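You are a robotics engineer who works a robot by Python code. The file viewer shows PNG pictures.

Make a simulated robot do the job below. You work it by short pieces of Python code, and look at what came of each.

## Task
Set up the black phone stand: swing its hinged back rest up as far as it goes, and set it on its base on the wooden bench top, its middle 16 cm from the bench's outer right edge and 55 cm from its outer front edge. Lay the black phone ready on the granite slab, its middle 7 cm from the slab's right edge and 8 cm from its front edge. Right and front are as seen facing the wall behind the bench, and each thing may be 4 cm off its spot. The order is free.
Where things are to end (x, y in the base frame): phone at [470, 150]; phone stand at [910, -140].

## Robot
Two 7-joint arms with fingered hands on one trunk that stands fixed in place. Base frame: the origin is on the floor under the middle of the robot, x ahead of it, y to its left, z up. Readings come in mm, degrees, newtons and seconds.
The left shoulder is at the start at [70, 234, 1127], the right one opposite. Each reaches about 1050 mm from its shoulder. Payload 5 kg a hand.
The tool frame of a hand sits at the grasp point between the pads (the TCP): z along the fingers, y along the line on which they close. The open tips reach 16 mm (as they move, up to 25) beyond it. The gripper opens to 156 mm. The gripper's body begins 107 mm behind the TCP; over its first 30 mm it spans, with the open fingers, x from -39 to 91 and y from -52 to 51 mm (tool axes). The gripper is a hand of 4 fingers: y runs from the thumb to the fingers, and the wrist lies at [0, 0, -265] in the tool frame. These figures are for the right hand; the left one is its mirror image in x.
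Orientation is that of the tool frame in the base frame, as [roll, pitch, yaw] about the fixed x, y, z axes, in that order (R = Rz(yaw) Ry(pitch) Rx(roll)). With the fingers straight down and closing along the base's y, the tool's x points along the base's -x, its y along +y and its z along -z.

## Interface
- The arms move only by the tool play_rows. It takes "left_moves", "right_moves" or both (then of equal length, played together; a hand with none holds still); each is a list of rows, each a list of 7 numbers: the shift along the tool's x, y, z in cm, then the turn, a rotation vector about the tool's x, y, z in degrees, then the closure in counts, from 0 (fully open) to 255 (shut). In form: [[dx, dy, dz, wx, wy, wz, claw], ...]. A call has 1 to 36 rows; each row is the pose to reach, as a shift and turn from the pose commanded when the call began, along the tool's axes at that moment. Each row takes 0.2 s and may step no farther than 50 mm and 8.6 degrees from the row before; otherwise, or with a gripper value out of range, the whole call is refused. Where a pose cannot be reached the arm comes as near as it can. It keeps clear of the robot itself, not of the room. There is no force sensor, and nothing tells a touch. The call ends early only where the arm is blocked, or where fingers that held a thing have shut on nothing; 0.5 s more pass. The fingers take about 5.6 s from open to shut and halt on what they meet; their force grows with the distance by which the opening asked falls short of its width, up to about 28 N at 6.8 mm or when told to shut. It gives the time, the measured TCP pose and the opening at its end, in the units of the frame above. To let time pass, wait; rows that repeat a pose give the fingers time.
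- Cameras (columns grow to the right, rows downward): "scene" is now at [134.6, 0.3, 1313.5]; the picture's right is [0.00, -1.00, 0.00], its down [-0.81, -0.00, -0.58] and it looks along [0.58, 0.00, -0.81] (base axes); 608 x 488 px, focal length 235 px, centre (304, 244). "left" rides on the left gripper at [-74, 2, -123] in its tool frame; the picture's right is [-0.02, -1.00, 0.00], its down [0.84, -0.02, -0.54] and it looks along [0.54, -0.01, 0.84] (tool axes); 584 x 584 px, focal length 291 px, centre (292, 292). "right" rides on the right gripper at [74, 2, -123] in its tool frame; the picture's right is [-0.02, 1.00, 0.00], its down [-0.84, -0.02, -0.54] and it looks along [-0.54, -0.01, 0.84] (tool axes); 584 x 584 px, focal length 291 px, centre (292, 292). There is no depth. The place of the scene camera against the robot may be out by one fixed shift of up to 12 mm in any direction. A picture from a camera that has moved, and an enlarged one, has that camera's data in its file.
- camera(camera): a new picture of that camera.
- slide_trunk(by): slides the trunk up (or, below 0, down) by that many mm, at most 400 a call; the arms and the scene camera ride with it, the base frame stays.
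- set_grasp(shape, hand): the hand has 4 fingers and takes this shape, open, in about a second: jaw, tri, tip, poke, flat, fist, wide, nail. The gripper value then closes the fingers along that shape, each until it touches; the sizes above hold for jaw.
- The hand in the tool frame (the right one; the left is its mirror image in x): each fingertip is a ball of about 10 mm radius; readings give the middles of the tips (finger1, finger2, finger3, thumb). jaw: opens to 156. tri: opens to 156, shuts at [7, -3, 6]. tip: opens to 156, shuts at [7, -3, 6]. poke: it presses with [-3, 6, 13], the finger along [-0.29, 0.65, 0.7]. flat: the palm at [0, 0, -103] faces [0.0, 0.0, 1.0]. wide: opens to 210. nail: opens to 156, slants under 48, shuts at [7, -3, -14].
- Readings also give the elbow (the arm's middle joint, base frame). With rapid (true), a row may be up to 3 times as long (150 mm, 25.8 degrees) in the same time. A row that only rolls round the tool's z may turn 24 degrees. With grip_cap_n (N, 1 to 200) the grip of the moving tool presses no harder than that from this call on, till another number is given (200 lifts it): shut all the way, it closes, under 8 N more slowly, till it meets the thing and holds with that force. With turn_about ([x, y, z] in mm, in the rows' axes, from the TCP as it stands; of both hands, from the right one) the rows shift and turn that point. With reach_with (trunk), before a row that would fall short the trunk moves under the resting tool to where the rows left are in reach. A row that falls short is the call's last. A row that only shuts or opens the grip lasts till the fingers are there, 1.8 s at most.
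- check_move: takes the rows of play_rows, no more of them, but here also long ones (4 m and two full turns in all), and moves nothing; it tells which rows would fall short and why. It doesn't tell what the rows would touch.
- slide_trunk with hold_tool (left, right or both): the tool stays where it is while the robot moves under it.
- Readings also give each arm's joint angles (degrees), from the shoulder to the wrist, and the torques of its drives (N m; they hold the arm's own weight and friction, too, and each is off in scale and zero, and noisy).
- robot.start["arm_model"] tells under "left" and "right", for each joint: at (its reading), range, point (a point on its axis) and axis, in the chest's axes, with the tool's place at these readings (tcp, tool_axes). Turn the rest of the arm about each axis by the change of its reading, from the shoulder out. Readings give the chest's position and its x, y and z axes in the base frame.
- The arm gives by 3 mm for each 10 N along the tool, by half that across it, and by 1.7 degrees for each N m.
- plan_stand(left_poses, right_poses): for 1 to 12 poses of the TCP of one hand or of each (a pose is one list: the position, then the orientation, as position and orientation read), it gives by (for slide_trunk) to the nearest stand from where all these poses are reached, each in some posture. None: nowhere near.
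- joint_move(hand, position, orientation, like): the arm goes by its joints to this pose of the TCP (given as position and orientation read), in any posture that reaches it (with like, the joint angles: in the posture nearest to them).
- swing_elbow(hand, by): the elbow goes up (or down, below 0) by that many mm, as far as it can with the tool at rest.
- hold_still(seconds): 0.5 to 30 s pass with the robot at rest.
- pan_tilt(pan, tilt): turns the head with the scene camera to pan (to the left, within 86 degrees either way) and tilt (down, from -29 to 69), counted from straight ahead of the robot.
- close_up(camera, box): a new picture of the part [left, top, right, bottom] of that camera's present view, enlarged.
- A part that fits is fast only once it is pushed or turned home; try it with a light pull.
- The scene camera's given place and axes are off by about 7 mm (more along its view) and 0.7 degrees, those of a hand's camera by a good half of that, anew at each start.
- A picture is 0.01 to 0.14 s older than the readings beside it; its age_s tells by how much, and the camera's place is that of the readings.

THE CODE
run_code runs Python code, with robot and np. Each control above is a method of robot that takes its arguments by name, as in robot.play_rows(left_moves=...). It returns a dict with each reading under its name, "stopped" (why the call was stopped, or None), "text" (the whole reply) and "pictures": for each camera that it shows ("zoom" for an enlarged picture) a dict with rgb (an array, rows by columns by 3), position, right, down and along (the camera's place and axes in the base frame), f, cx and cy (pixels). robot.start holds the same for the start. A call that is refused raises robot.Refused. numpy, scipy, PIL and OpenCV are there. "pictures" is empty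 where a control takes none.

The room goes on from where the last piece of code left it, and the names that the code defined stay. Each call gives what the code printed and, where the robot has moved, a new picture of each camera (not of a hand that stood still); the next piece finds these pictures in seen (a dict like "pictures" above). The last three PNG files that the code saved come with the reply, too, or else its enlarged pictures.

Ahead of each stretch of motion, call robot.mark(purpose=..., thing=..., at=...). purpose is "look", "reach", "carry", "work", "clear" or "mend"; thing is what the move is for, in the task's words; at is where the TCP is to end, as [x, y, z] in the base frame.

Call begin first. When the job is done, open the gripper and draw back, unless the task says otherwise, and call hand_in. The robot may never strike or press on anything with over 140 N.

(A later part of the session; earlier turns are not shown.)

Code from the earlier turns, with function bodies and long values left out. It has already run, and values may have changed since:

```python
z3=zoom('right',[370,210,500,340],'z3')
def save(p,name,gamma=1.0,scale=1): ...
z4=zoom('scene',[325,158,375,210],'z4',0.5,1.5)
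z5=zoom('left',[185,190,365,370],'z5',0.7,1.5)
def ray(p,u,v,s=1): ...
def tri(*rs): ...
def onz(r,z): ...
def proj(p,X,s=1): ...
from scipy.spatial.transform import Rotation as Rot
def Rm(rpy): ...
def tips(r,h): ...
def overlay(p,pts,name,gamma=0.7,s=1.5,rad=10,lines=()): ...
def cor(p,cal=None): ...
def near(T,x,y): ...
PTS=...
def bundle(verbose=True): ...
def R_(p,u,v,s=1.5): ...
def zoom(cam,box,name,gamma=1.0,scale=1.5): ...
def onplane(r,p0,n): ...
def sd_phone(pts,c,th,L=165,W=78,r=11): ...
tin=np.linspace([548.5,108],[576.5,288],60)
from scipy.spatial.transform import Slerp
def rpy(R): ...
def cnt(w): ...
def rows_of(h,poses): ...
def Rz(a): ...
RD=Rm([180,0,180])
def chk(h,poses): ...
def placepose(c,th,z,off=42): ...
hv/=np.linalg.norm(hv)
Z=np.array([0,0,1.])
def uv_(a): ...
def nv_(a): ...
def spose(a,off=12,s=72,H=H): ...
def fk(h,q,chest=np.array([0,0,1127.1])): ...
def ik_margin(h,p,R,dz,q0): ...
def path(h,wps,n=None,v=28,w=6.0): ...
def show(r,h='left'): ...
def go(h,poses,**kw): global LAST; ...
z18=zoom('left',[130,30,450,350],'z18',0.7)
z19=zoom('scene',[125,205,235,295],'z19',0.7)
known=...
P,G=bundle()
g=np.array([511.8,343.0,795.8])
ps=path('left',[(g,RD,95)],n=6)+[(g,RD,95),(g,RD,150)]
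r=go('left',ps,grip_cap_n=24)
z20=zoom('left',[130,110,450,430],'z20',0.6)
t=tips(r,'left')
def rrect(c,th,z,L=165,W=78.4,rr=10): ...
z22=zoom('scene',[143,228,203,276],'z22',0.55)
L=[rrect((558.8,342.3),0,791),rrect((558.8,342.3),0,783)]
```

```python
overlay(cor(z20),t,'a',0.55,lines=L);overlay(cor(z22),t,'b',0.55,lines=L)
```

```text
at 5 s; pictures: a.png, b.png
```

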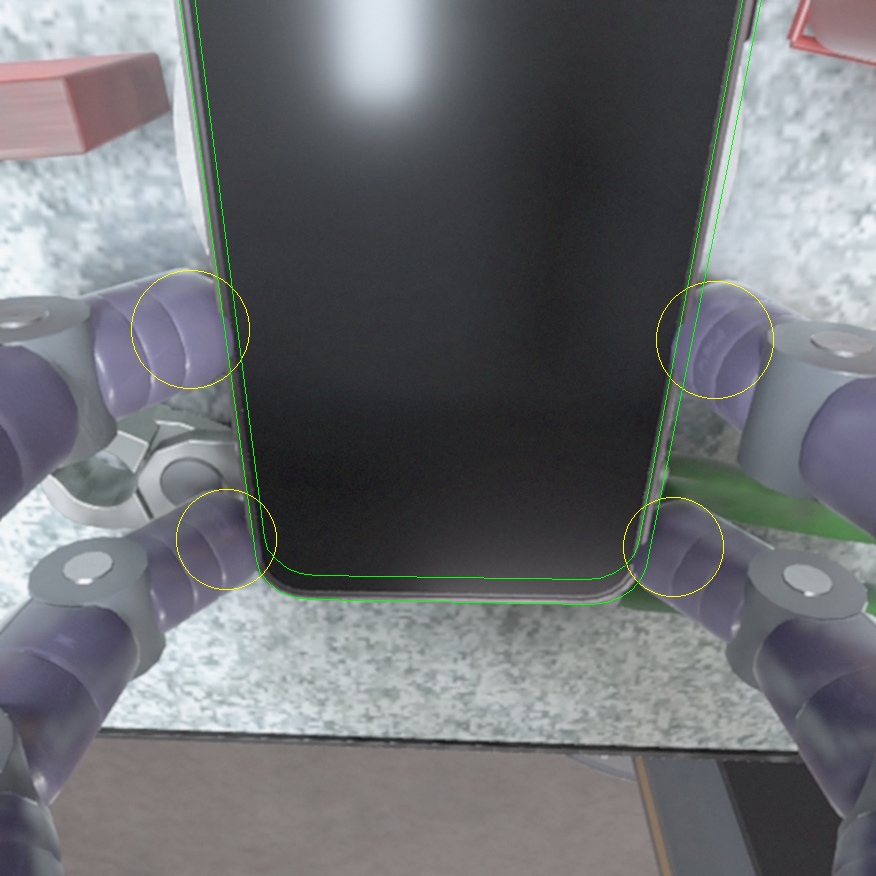

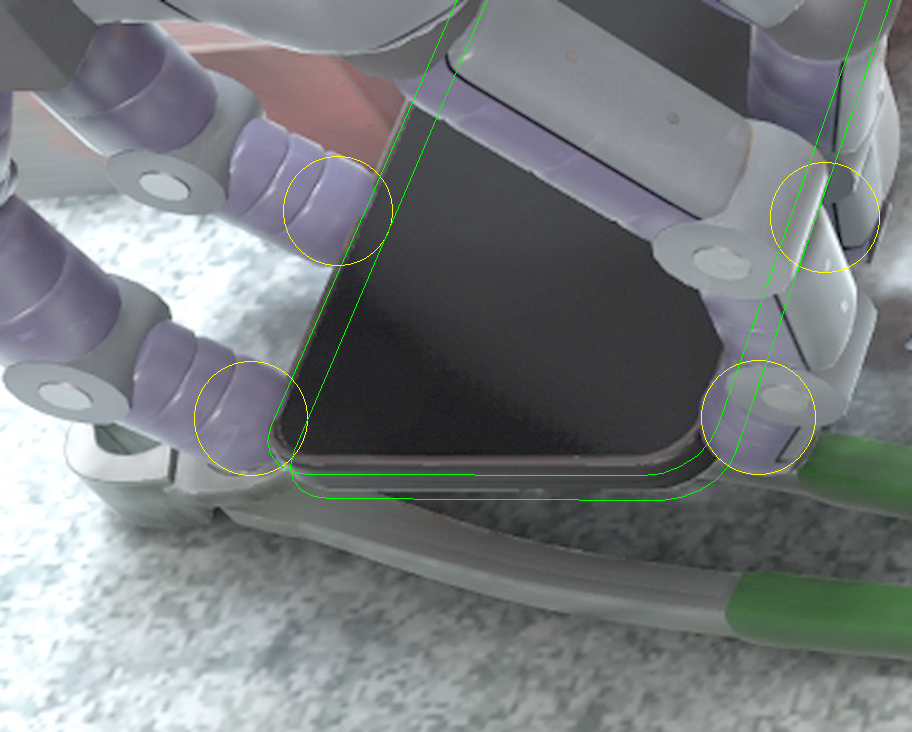

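```python
robot.mark(purpose='carry',thing='black phone',at=[448,173,780])
r=go('left',path('left',[([510,343,822],RD,150)],n=5))
z23=zoom('left',[130,0,450,380],'z23',0.6)
z24=zoom('scene',[130,195,230,275],'z24',0.6)
```

```text
stopped None clock 6.7
position [510.7, 340.9, 821.9]
orientation [-179.9, -0.1, 180.0]
gripper_width 71.3
fingertips [[-22.5, 45.0, 5.7], [22.2, 44.9, 6.7], [21.9, -45.0, 6.2], [-22.0, -44.4, 6.7]]
joint angles [54.7, 81.5, -59.7, 129.0, 83.3, -89.5, 136.1]
joint torques [17.7, 8.18, 14.32, 3.14, -1.92, 0.09, -0.26]
elbow [144.2, 576.1, 1094.3]
chest [-0.1, 0.2, 1127.0]
at 7 s; pictures: scene, left, z23.png, z24.png
```

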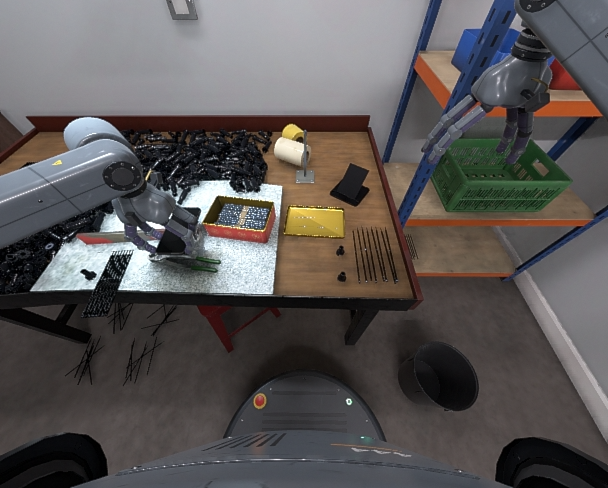

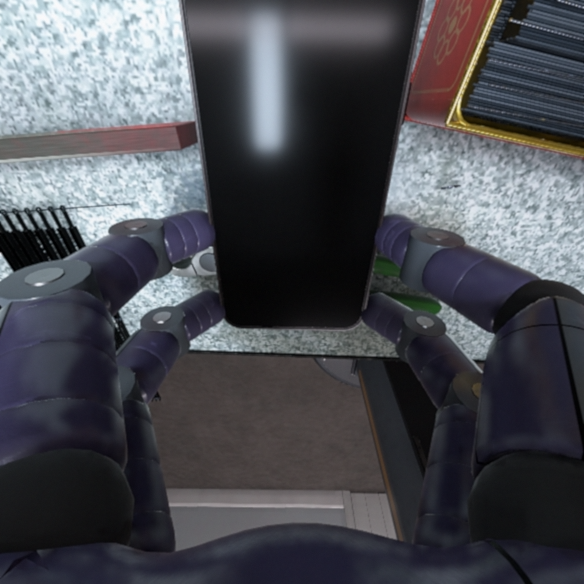

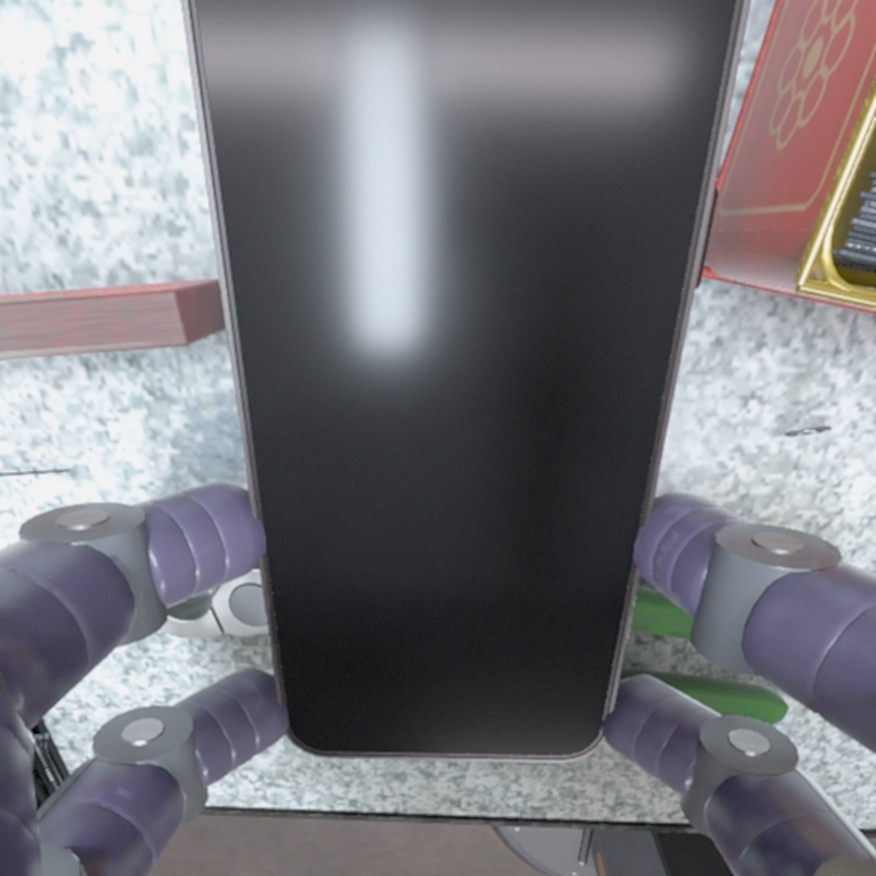

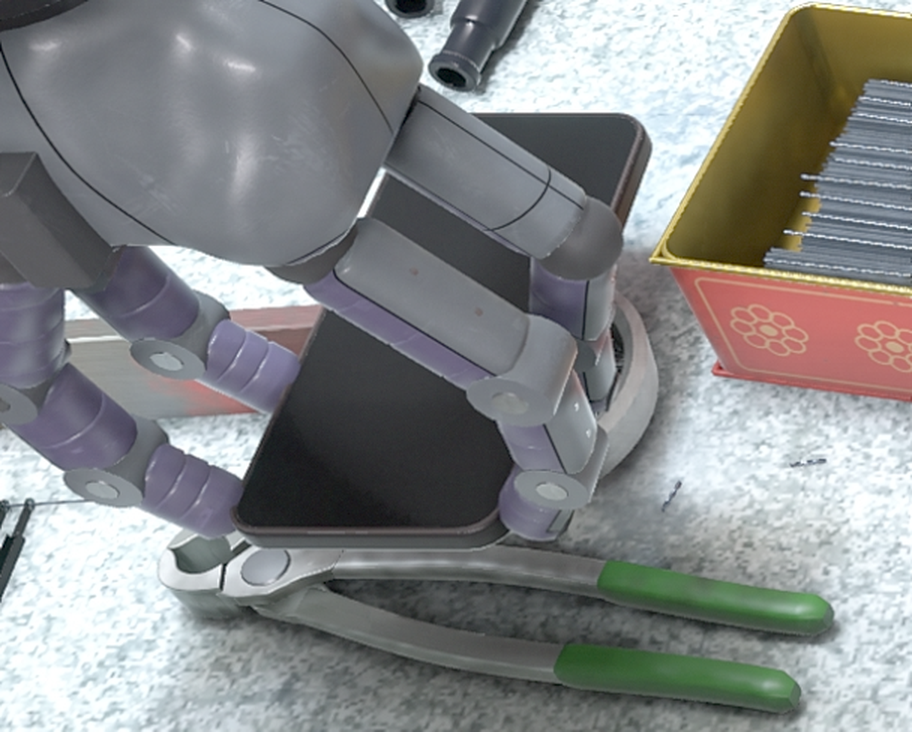

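```python
OFF=47.5
pl=np.vstack([np.linspace([482,231.5],[493,296],15),np.linspace([455.5,235.5],[462,305],15)])
def evalp(c,th):
    c=np.array(c,float);t=np.radians(th);a=np.array([np.cos(t),np.sin(t)]);b=np.array([-a[1],a[0]])
    ex=72.5*abs(a[0])+29.2*abs(a[1])+10
    F=[c+(-OFF+i*22)*a+j*55*b for i in(-1,1) for j in(-1,1)]
    K=[c+(-OFF+i*22)*a+j*78*b for i in(-1,1) for j in(-1,1)]
    fp=min(np.linalg.norm(pl-f,axis=1).min() for f in F)-16
    kt=min(np.linalg.norm(tin-f,axis=1).min() for f in K)-14
    gx,gy=np.meshgrid(np.linspace(-82,82,60),np.linspace(-39,39,30));Q=c+gx.reshape(-1,1)*a+gy.reshape(-1,1)*b
    return np.array([sd_phone(tin,c,th).min(),sd_phone(pl,c,th).min()-6,c[0]-ex-393,fp,kt]),np.mean(Q[:,1]>80)
for th in range(-90,-44,5):
    best=None
    for x in range(452,485):
        for y in range(122,160):
            m,fr=evalp((x,y),th)
            if m.min()>=5 and (best is None or (y,m.min())>(best[1],best[2].min())): best=(x,y,m,round(fr,2))
    print(th,best)
```

```text
-90 (452, 138, array([57.5,  5.1, 19.8, 18.7, 12.8]), np.float64(0.85))
-85 (452, 137, array([54.6,  5.4, 13.6, 11.7, 16.2]), np.float64(0.84))
-80 (454, 137, array([49. ,  6.1,  9.7,  5.7, 18.3]), np.float64(0.85))
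-75 (463, 135, array([36.6,  5.7, 13. ,  6.1, 13.6]), np.float64(0.84))
-70 (471, 134, array([24.9,  5.7, 15.8,  5.6, 10.6]), np.float64(0.84))
-65 (480, 133, array([12.5,  5.9, 19.9,  6.2,  7. ]), np.float64(0.85))
-60 (484, 128, array([ 6.9, 12.2, 19.5,  5.7,  8.1]), np.float64(0.83))
-55 (484, 123, array([ 5.2, 20.5, 15.5,  5.3, 13.4]), np.float64(0.82))
-50 (477, 123, array([ 6.1, 22.8,  5. ,  5.3, 26.8]), np.float64(0.83))
-45 None
at 7 s; pictures: none, as the robot has not moved
```

```python
def sd_box(pts,c,half,yaw=0):
    q=np.abs((np.array(pts)-c)@Rz(yaw))-half
    return np.linalg.norm(np.maximum(q,0),axis=1)+np.minimum(q.max(1),0)
TIN=(np.array([617,187,791.]),np.array([57,94,29.]),-8.8)
gx,gy=np.meshgrid(np.linspace(-130,35,20),np.linspace(-39,39,10))
PH=np.c_[gx.ravel(),gy.ravel(),np.full(gx.size,14.)]
FING=np.array([[sx*22,sy*y,z] for sx in(-1,1) for sy in(-1,1) for y,z in((45,6),(52,-7),(59,-20),(66,-38),(72,-56))])
pp,RP=placepose((463,136),-90,798,OFF)
ps=path('left',[([497,338,846],Rz(-4)@RD,150),([468,262,848],Rz(-55)@RD,150),([463,190,828],Rz(-88)@RD,150),(pp,RP,150)],v=22,w=5.5)
print(len(ps))
for p,R,c in ps: print(p,rpy(R),round(sd_box(p+PH@R.T,*TIN).min()),round(sd_box(p+FING@R.T,*TIN).min()-12))
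_=chk('left',ps)
```

```text
25
[509.1 342.7 823.8] [180.    0.  179.8] 15 33
[506.3 341.9 829.5] [180.    0.  179.1] 13 36
[501.8 340.4 838.9] [180.    0.  177.9] 11 43
[497.1 338.1 846. ] [180.    0.  176.1] 13 50
[493.4 334.5 846.4] [180.    0.  173.3] 12 55
[489.3 329.4 846.7] [180.    0.  169.5] 13 61
[485.1 322.9 847.1] [180.    0.  164.7] 13 68
[481.5 315.7 847.4] [180.    0.  159.5] 13 75
[478.3 307.9 847.6] [180.   0. 154.] 14 67
[475.5 299.6 847.8] [180.    0.  148.3] 14 60
[473.2 290.8 847.9] [180.    0.  142.5] 14 54
[471.2 281.7 848. ] [180.    0.  136.7] 14 50
[469.5 272.4 848. ] [180.   0. 131.] 14 48
[468.1 263.  848. ] [180.    0.  125.6] 14 46
[466.9 252.5 847.6] [180.   0. 120.] 14 45
[465.8 240.  846.2] [180.    0.  113.7] 12 43
[464.8 226.5 843.9] [-180.     0.   107.4] 12 41
[463.9 213.4 840.4] [180.    0.  101.5] 21 38
[463.3 201.7 836. ] [180.    0.   96.5] 32 35
[463.  193.6 831.2] [180.    0.   93.3] 39 33
[463.  188.9 826.1] [180.    0.   91.6] 42 30
[463.  186.1 815.6] [180.    0.   90.7] 43 25
[463.  184.6 805.7] [180.    0.   90.3] 44 22
[463.  183.7 799.8] [180.    0.   90.1] 44 20
[463.  183.5 798. ] [180.   0.  90.] 44 19
every row is in reach
left fingertips at the last pose, as now bent (base frame): [[508.0, 161.0, 791.0], [508.0, 205.0, 791.0], [418.0, 205.0, 791.0], [418.0, 161.0, 791.0]]
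at 7 s; pictures: scene
```

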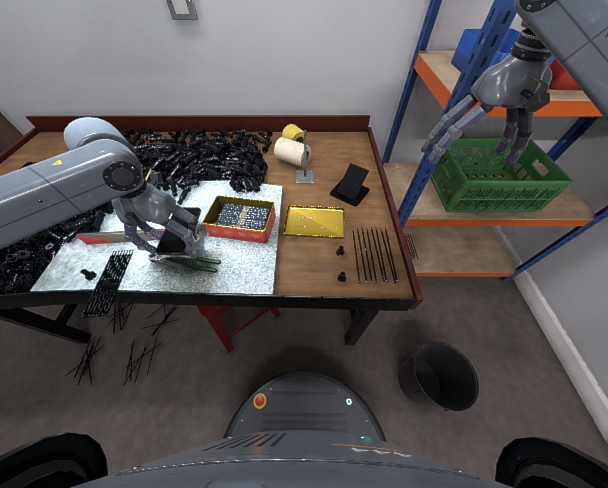

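```python
robot.mark(purpose='carry',thing='black phone',at=[463,184,779])
ps=path('left',[([494,338,848],Rz(-4)@RD,150),([466,262,852],Rz(-55)@RD,150),([463,192,828],Rz(-88)@RD,150),(pp,RP,150)],n=22)
r=go('left',ps)
z25=zoom('left',[100,100,480,480],'z25',0.6)
z26=zoom('scene',[180,205,310,309],'z26',0.6)
```

```text
stopped None clock 11.5
position [463.2, 181.7, 797.7]
orientation [-179.8, -0.1, 90.3]
gripper_width 71.2
fingertips [[-22.5, 45.0, 5.7], [22.2, 44.9, 6.7], [21.9, -45.0, 6.2], [-22.0, -44.4, 6.7]]
joint angles [55.7, 65.6, -67.2, 138.2, 74.3, -94.3, 69.5]
joint torques [18.75, 5.45, 13.16, 6.03, -1.73, 0.32, -0.28]
elbow [220.4, 543.1, 1040.4]
chest [-0.0, 0.3, 1126.9]
at 12 s; pictures: scene, left, z25.png, z26.png
```

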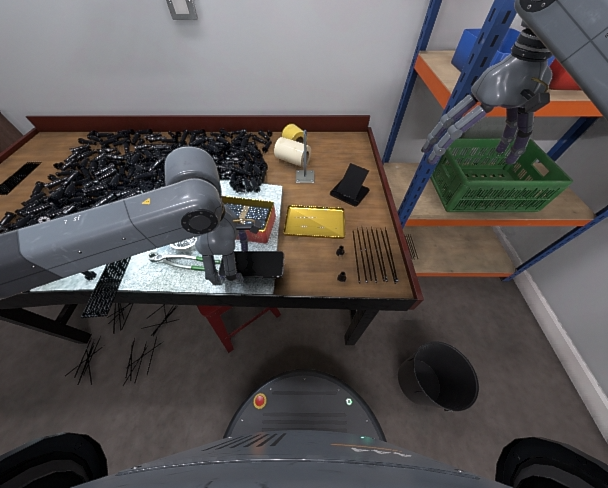

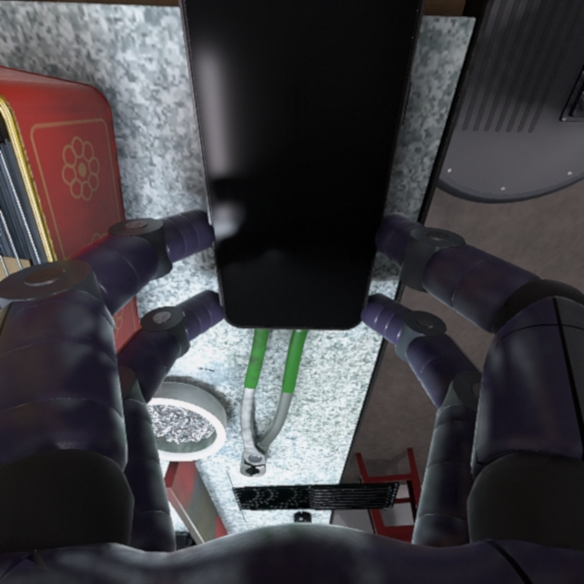

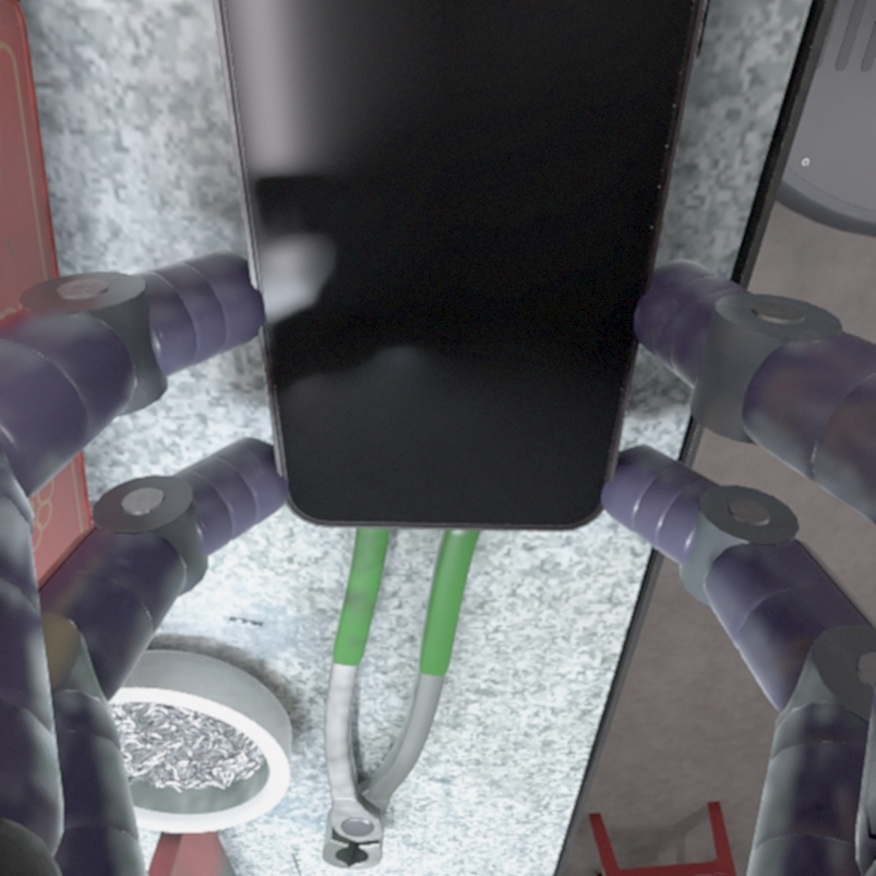

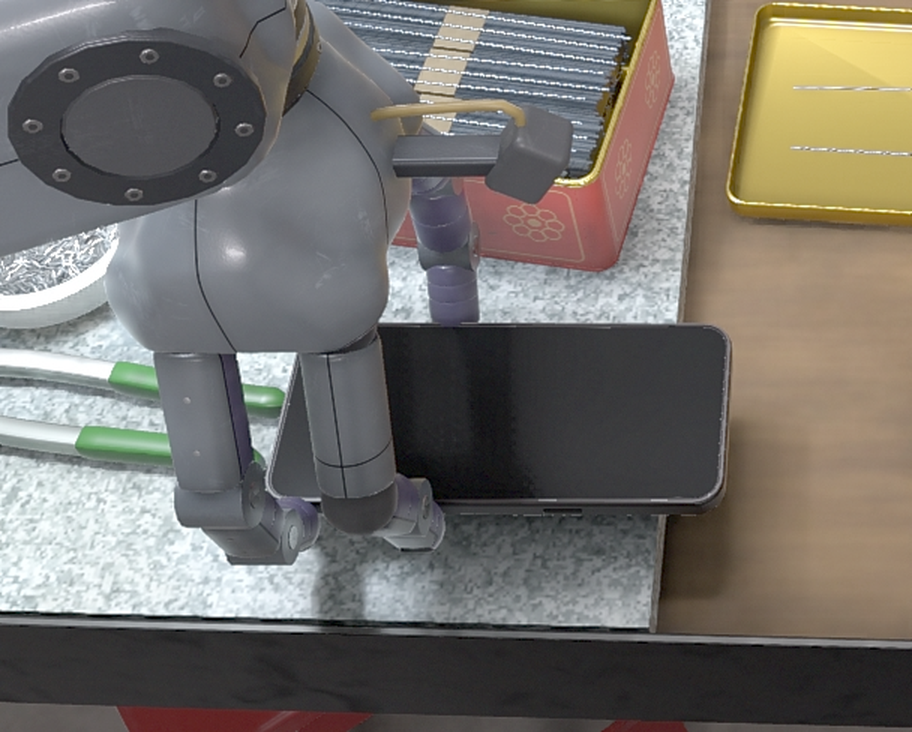

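```python
robot.mark(purpose='carry',thing='black phone',at=[464,186,778])
pf=np.array([464,186,778.2])
r=go('left',path('left',[(pf,RP,150)],n=5))
robot.mark(purpose='clear',thing='black phone',at=[464,186,778])
r=go('left',[(pf,RP,c) for c in (134,124,106)])
z27=zoom('left',[100,100,480,480],'z27',0.6)
z28=zoom('scene',[180,205,310,309],'z28',0.6)
```

```text
stopped None clock 12.8
position [464.4, 185.5, 777.6]
orientation [-179.9, -0.2, 90.3]
gripper_width 71.2
fingertips [[-22.5, 45.0, 5.7], [22.2, 44.9, 6.7], [21.9, -45.0, 6.2], [-22.0, -44.4, 6.7]]
joint angles [54.0, 65.6, -68.5, 137.2, 71.7, -92.5, 68.8]
joint torques [17.19, 5.87, 12.49, 6.24, -1.9, 0.3, -0.26]
elbow [215.1, 540.2, 1034.9]
chest [0.1, 0.1, 1126.9]
stopped None clock 14.1
position [463.3, 184.7, 778.2]
orientation [-180.0, -0.1, 89.9]
gripper_width 90.5
fingertips [[-22.3, 56.2, 6.5], [22.2, 55.2, 5.8], [21.8, -53.5, 6.3], [-22.5, -55.1, 5.4]]
joint angles [54.0, 65.7, -68.5, 137.3, 71.7, -92.5, 68.4]
joint torques [17.28, 4.47, 11.47, 6.01, -1.83, 0.17, -0.34]
elbow [217.6, 543.0, 1036.0]
chest [-0.1, 0.1, 1126.9]
at 14 s; pictures: scene, left, z27.png, z28.png
```

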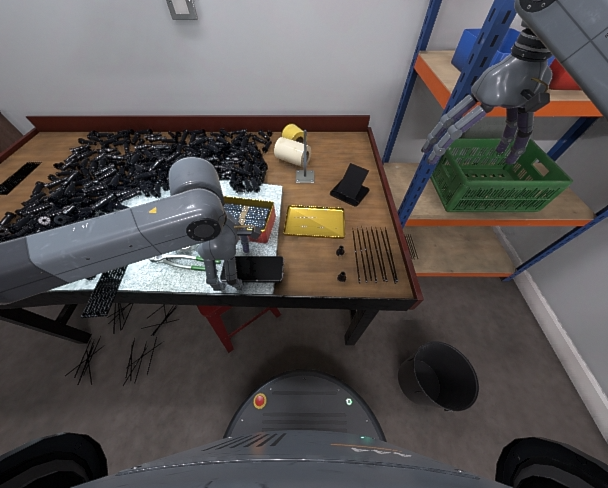

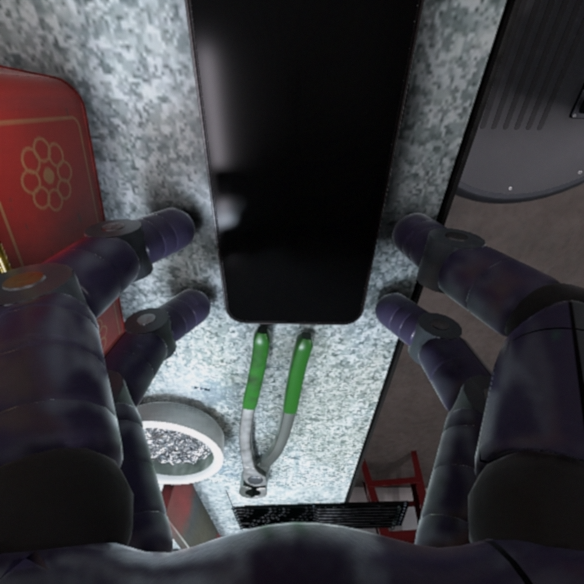

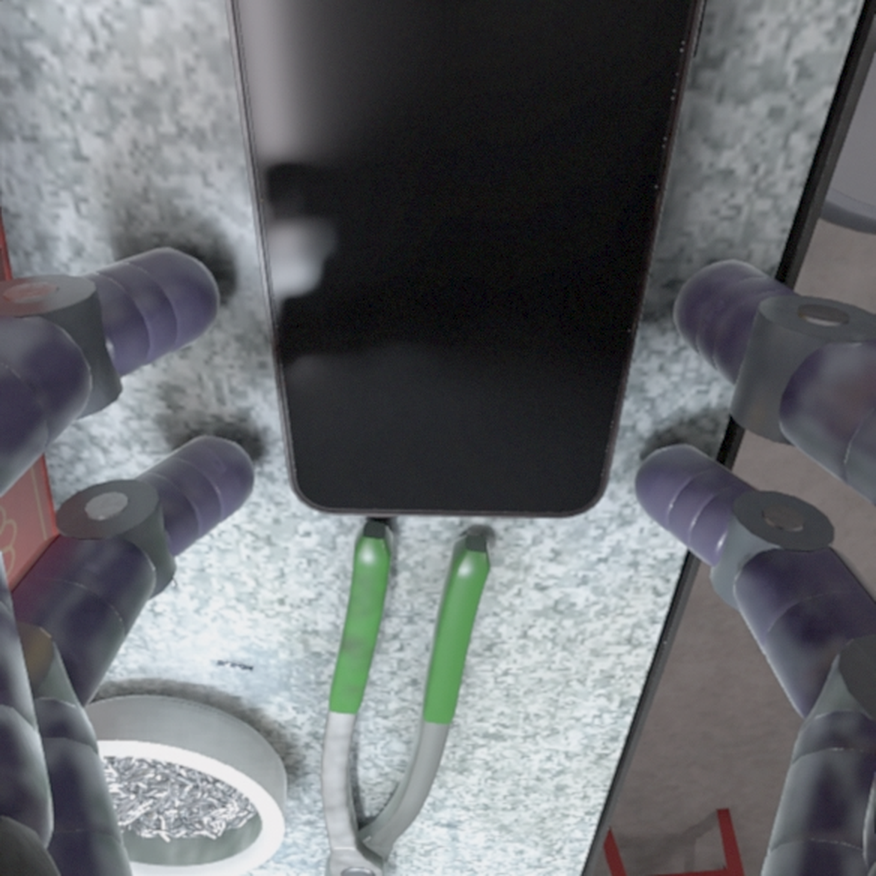

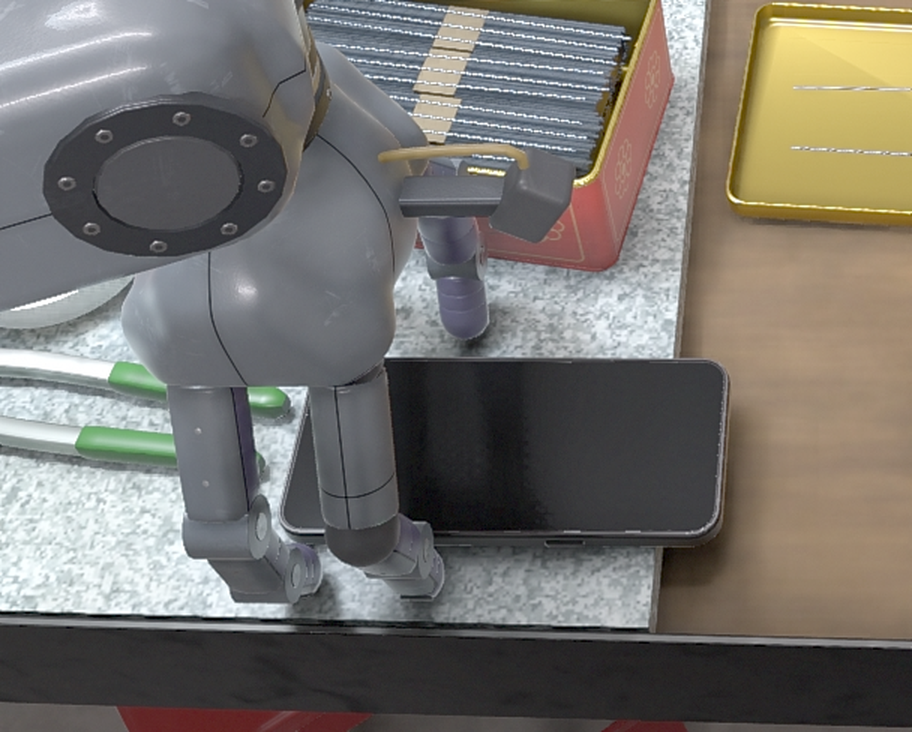

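```python
H=np.array([760.6,-139,753.])
def gpose(a,back=4,s=68,H=None,off=0):
    z=-nv_(a-off);y=hv;x=np.cross(y,z)
    return H+s*uv_(a)+back*nv_(a),np.array([x,y,z]).T
pg,RG=gpose(42,62,H=H)
sl=Slerp([0,1],Rot.from_matrix([RP,RG]))
up=path('left',[([464,185,812],RP,106),([474,160,862],sl(.08).as_matrix(),106),([600,10,893],sl(.6).as_matrix(),106),(pg+32*nv_(42),sl(.97).as_matrix(),106),(pg,RG,106)],n=20)
for p,R,c in up: print(p,rpy(R),round(sd_box(p+(FING*[1,1.2,1])@R.T,*TIN).min()-12))
c=chk('left',up)
if 'every row' in c['text']:
    robot.mark(purpose='reach',thing='back rest of the phone stand',at=[800,-167,802])
    r=go('left',up)
    z29=zoom('left',[130,60,450,380],'z29',0.5)
    z30=zoom('right',[370,210,500,340],'z30',0.5)
    z31=zoom('scene',[300,135,400,215],'z31',0.5)
```

```text
[464.  186.  782.1] [180.   0.  90.] 0
[464.  185.8 793.1] [180.   0.  90.] 5
[464.  185.1 810.6] [180.   0.  90.] 11
[466.3 178.4 836.3] [179.6   0.8  91. ] 23
[473.6 160.8 861.5] [178.6   3.   94. ] 32
[486.3 139.5 871.5] [177.4   6.   97.7] 37
[505.9 113.8 879.6] [176.2   9.9 102.3] 41
[530.2  85.4 885.9] [175.2  14.2 107.4] 47
[556.8  56.  890.2] [174.6  18.7 112.7] 50
[583.4  27.6 892.5] [174.5  22.9 117.6] 54
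[608.1   1.4 892.9] [174.6  26.4 121.8] 62
[633.7 -24.9 891.8] [175.1  29.5 125.8] 76
[660.6 -51.4 889.4] [175.7  32.6 129.8] 96
[687.6 -77.2 885.5] [176.6  35.3 133.7] 118
[ 713.7 -101.   880.1] [177.6  37.8 137.4] 135
[ 735.6 -119.8  873.9] [178.5  39.7 140.4] 150
[ 751.  -132.2  868.1] [179.3  40.9 142.4] 161
[ 760.8 -139.3  856.8] [179.7  41.5 143.6] 165
[ 766.2 -143.1  847.4] [179.9  41.9 144.2] 167
[ 768.  -144.3  844.6] [180.   42.  144.4] 168
every row is in reach
left fingertips at the last pose, as now bent (base frame): [[817.0, -111.0, 853.0], [789.0, -93.0, 824.0], [726.0, -182.0, 824.0], [752.0, -202.0, 853.0]]
stopped None clock 18.5
position [767.7, -143.6, 841.6]
orientation [179.9, 42.0, 144.2]
gripper_width 90.5
fingertips [[-22.3, 56.2, 6.5], [22.2, 55.2, 5.8], [22.0, -54.9, 6.6], [-22.5, -55.1, 5.4]]
joint angles [60.3, 16.8, -71.2, 90.6, 38.6, -62.9, 125.0]
joint torques [28.24, -4.4, 13.14, 9.17, -2.28, 1.16, -0.26]
elbow [376.8, 306.3, 967.8]
chest [-0.1, 0.1, 1127.2]
at 19 s; pictures: scene, left, z29.png, z30.png, z31.png
```

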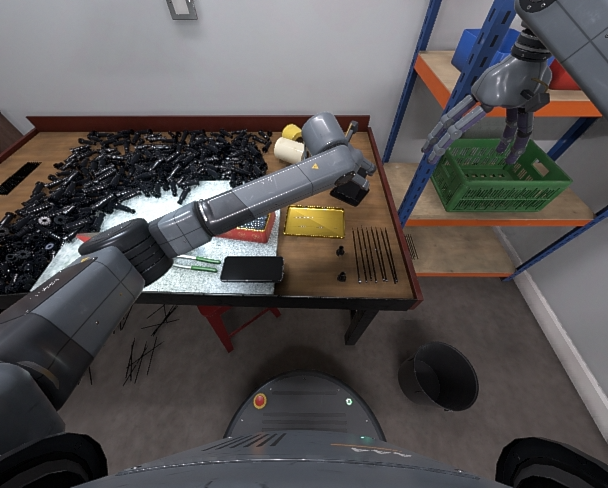

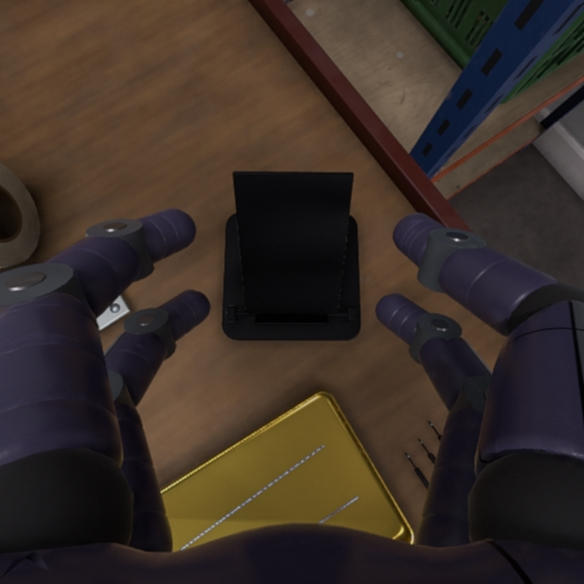

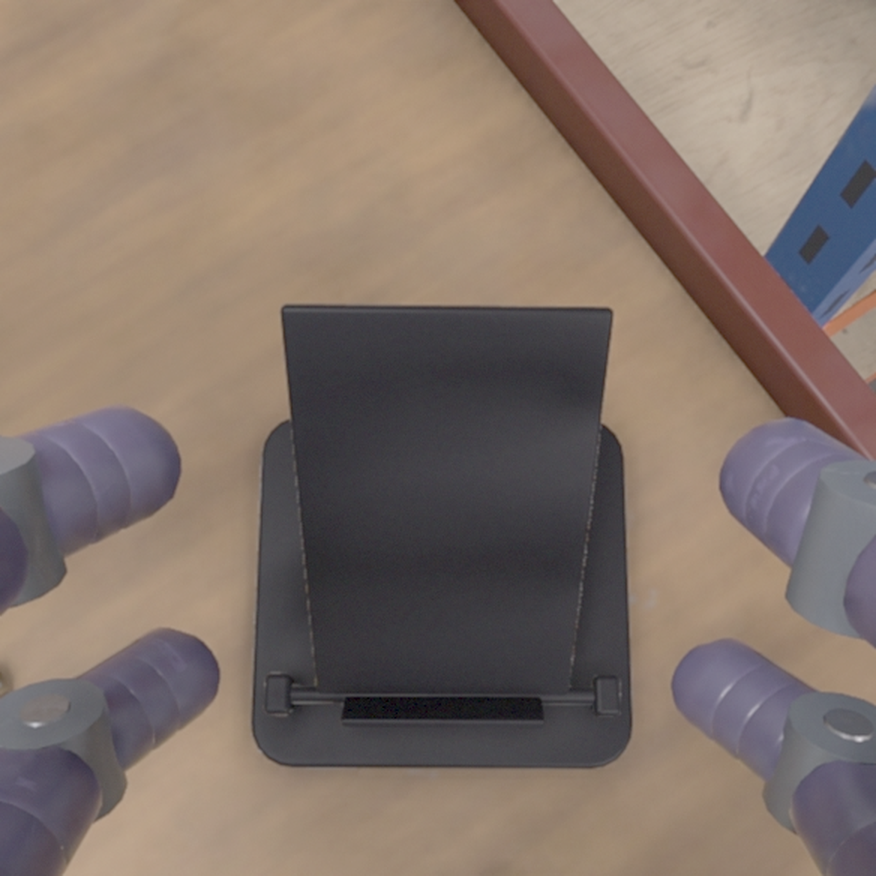

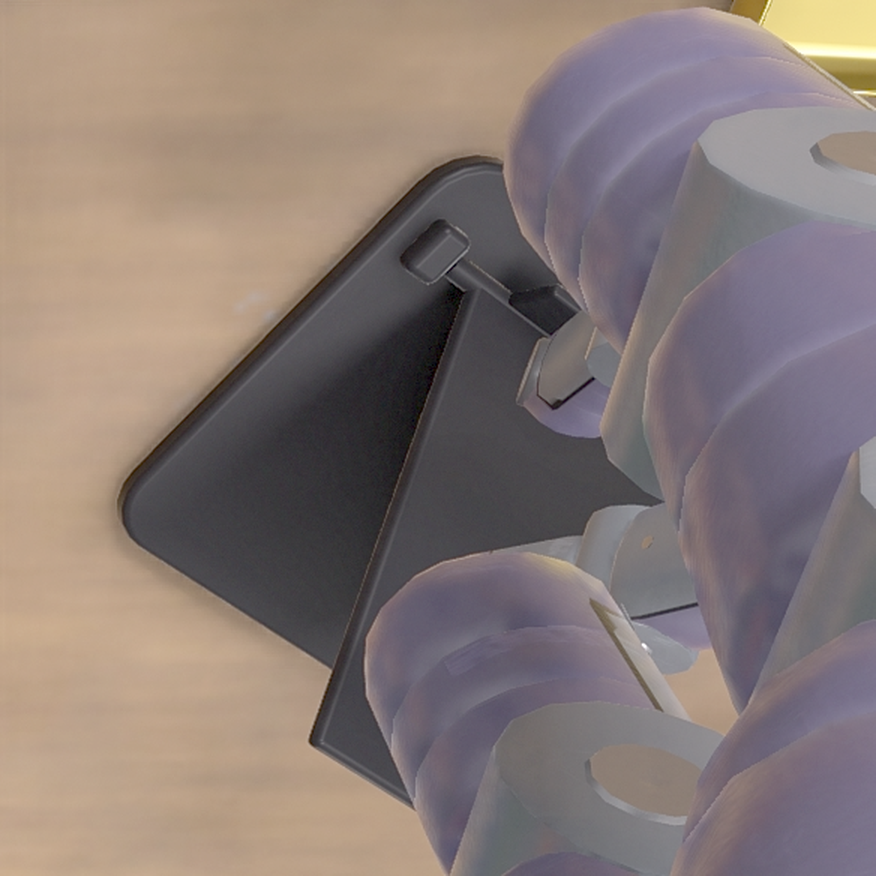

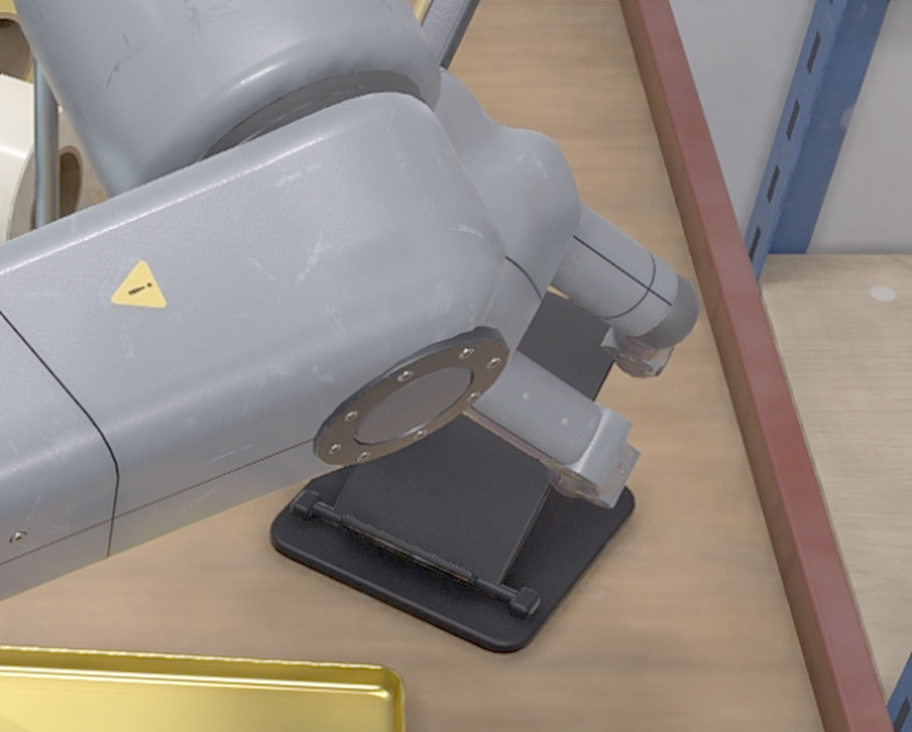

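```python
PTS['block'][0].append((z29,(608,692),1.5))
PTS['topR'][0].append((z29,(611,311),1.5))
PTS['botR'][0].append((z29,(569,694),1.5))
PTS['spot'][0].append((z29,(650,600),1.5))
PTS['blockL']=([(z4,(227,445),1.5),(z29,(278,691),1.5)],('blk',0));PTS['block']=(PTS['block'][0],('blk',0))
PTS['topL']=([(z4,(459,72),1.5),(z29,(284,308),1.5)],('top',0));PTS['topR']=(PTS['topR'][0],('top',0))
PTS['botL']=([(z4,(270,460),1.5),(z29,(318,692),1.5)],None)
PTS['pinR']=([(z4,(540,592),1.5),(z29,(594,698),1.5),(z3,(455,270),1.5)],None)
PTS['n1'][0].append((dict(seen['left'],cam='left'),(325,446),1))
PTS['n2'][0].append((dict(seen['left'],cam='left'),(358.5,497),1))
P,G=bundle()
hv=(P['blockL']-P['block'])+(P['topL']-P['topR']);hv[2]=0;hv/=np.linalg.norm(hv);bv=np.array([hv[1],-hv[0],0])
H=(P['blockL']+P['block'])/2;H[2]=P['pinR'][2]
print(np.round(hv,3).tolist(),H)
loc=lambda X:np.array([(X-H)@bv,(X-H)@hv,X[2]-H[2]])
for n in('block','blockL','pinR','botL','botR','topL','topR'): print(n,loc(P[n]))
d=loc((P['topL']+P['topR'])/2)-loc((P['botL']+P['botR'])/2);print(np.degrees(np.arctan2(d[2],d[0])),np.linalg.norm(d))
for n,uv in dict(f=(440,766),l=(254,720),r=(631,720),rl=(285,423),rr=(605,427)).items(): print(n,loc(onz(R_(z29,*uv),G['bench']+4)))
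print('lip',loc(tri(R_(z29,544,722),R_(z4,482,566),R_(z3,553,287))[0]))
z32=zoom('left',[210,265,310,365],'z32',0.45)
```

```text
cost 30.89866410425907 231 1.7947261890349608
{'scene': [5.36, -12.13, 8.22, 0.26, -0.4, 0.01], 'left': [-1.88, -0.45, 0.22, -0.2, -0.09, 0.18], 'right': [2.63, -2.4, -2.91, 0.12, 0.37, 0.03]} {'bench': np.float64(745.4396287031582), 'blk': np.float64(757.4375604306258), 'phone': np.float64(791.5583575358172), 'rod': np.float64(747.6605824017286), 'rodm': np.float64(748.0832237166132), 'slab': np.float64(762.3558070511343), 'top': np.float64(825.9894450413468)}
block [ 731.5 -177.3  757.3]
topR [ 801.7 -211.5  826.1]
botR [ 738.8 -168.2  758.9]
spot [ 746.7 -207.8  745.5]
corner [1187.8 -279.2  745.6]
r1 [ 621.4 -149.7  747.7]
r3 [ 628.7 -178.9  747.6]
r8 [ 625.  -251.2  747.7]
m1 [ 532.8 -148.3  748.2]
m8 [ 536.9 -249.2  747.9]
n1 [ 662.5 -101.8  747.4]
n2 [ 619.1 -101.6  747.3]
bob [ 526.9 -103.1  776.3]
piv [493.2 396.6 775.4]
mark [527.7 287.8 762.5]
tinT [575.5 286.4 819.2]
tinB [575.9 286.7 763.8]
slabFR [392.   79.1 762.1]
slabRR [799.4  81.  762. ]
g1 [492.9 295.9 771.6]
mark2 [540.6 247.8 762.8]
needle [526.3 444.3 763.4]
bar1 [572.2 394.2 802.8]
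phNL [480.3 378.2 791.7]
phNR [480.7 306.6 791.4]
blockL [ 786.4 -100.7  757.6]
topL [ 842.  -154.   825.9]
botL [ 779.2 -110.3  759.3]
pinR [ 734.1 -172.7  757.9]
[0.579, 0.815, 0.0] [ 758.9 -139.   757.9]
block [ -0.2 -47.2  -0.6]
blockL [ 0.2 47.2 -0.4]
pinR [ -0.7 -41.9   0. ]
botL [-0.1 35.1  1.4]
botR [  0.5 -35.4   1. ]
topL [76.4 35.9 68. ]
topR [ 76.8 -34.4  68.2]
41.21109249905056 101.5596095739656
f [-20.6   0.9  -8.5]
l [-7.8 55.4 -8.5]
r [ -6.8 -55.2  -8.5]
rl [83.9 49.9 -8.5]
rr [ 83.9 -49.5  -8.5]
lip [ -8.7 -27.8   7.1]
at 19 s; pictures: z32.png
```

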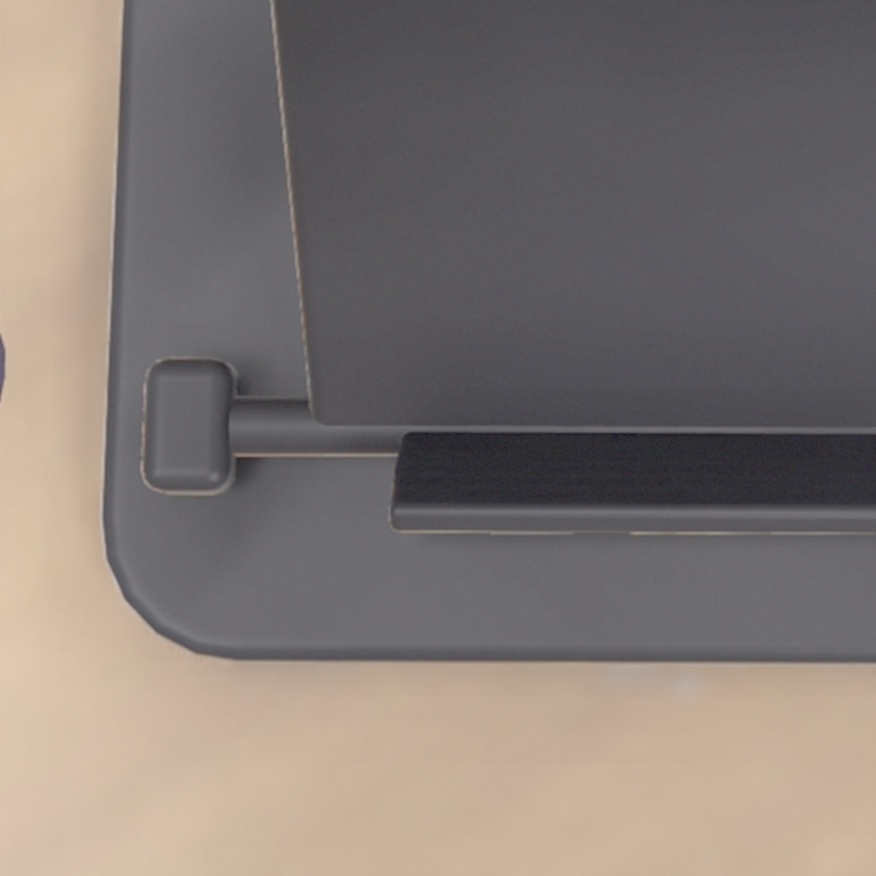

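```python
H=np.array([759.5,-139.3,756.8]);A0=41.2
pg,RG=gpose(A0,5.2,H=H);COMP=np.array([0,0,1.5])
robot.mark(purpose='reach',thing='back rest of the phone stand',at=[float(x) for x in pg.round()])
r=go('left',path('left',[(pg+COMP,RG,106)],n=7));print(pg)
def stand_lines(H,a,tilt=0):
    Rt=Rot.from_rotvec(-hv*np.radians(tilt)).as_matrix()
    u=uv_(a);n=nv_(a)
    plate=[H+2.1*n+s*u+w*hv for s,w in((1,-35.2),(102.8,-35.2),(102.8,35.2),(1,35.2),(1,-35.2))]
    base=[H+Rt@(p[0]*bv+p[1]*hv+p[2]*Z) for p in rrect((32,0),0,-7.4,107,110.6,11)]
    return [plate,base]
z33=zoom('left',[110,110,470,470],'z33',0.5)
z34=zoom('right',[370,210,500,340],'z34',0.5)
z35=zoom('scene',[310,145,390,209],'z35',0.5)
for p,n in((z33,'z33'),(z34,'z34'),(z35,'z35')): overlay(cor(p),tips(r,'left'),n,0.5,lines=stand_lines(H,A0))
print([np.round([(t-H)@uv_(A0),(t-H)@hv,(t-H)@nv_(A0)],1) for t in tips(r,'left')])
```

```text
stopped None clock 20.2
position [797.9, -167.8, 804.4]
orientation [179.9, 41.2, 144.3]
gripper_width 90.5
fingertips [[-22.3, 56.2, 6.5], [22.2, 55.2, 5.8], [22.0, -54.9, 6.6], [-22.5, -55.1, 5.4]]
joint angles [60.4, 10.3, -72.5, 78.8, 38.3, -58.3, 122.2]
joint torques [29.89, -4.65, 12.42, 9.65, -2.26, 1.17, -0.22]
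elbow [378.8, 265.0, 961.3]
chest [-0.0, -0.0, 1127.2]
[ 798.4 -166.9  805.5]
[array([89.9, 55.1, -2.3]), array([45.4, 54.3, -1.6]), array([ 45.1, -55.8,  -2.2]), array([ 89.6, -56.2,  -1. ])]
at 20 s; pictures: scene, left, z33.png, z34.png, z35.png
```

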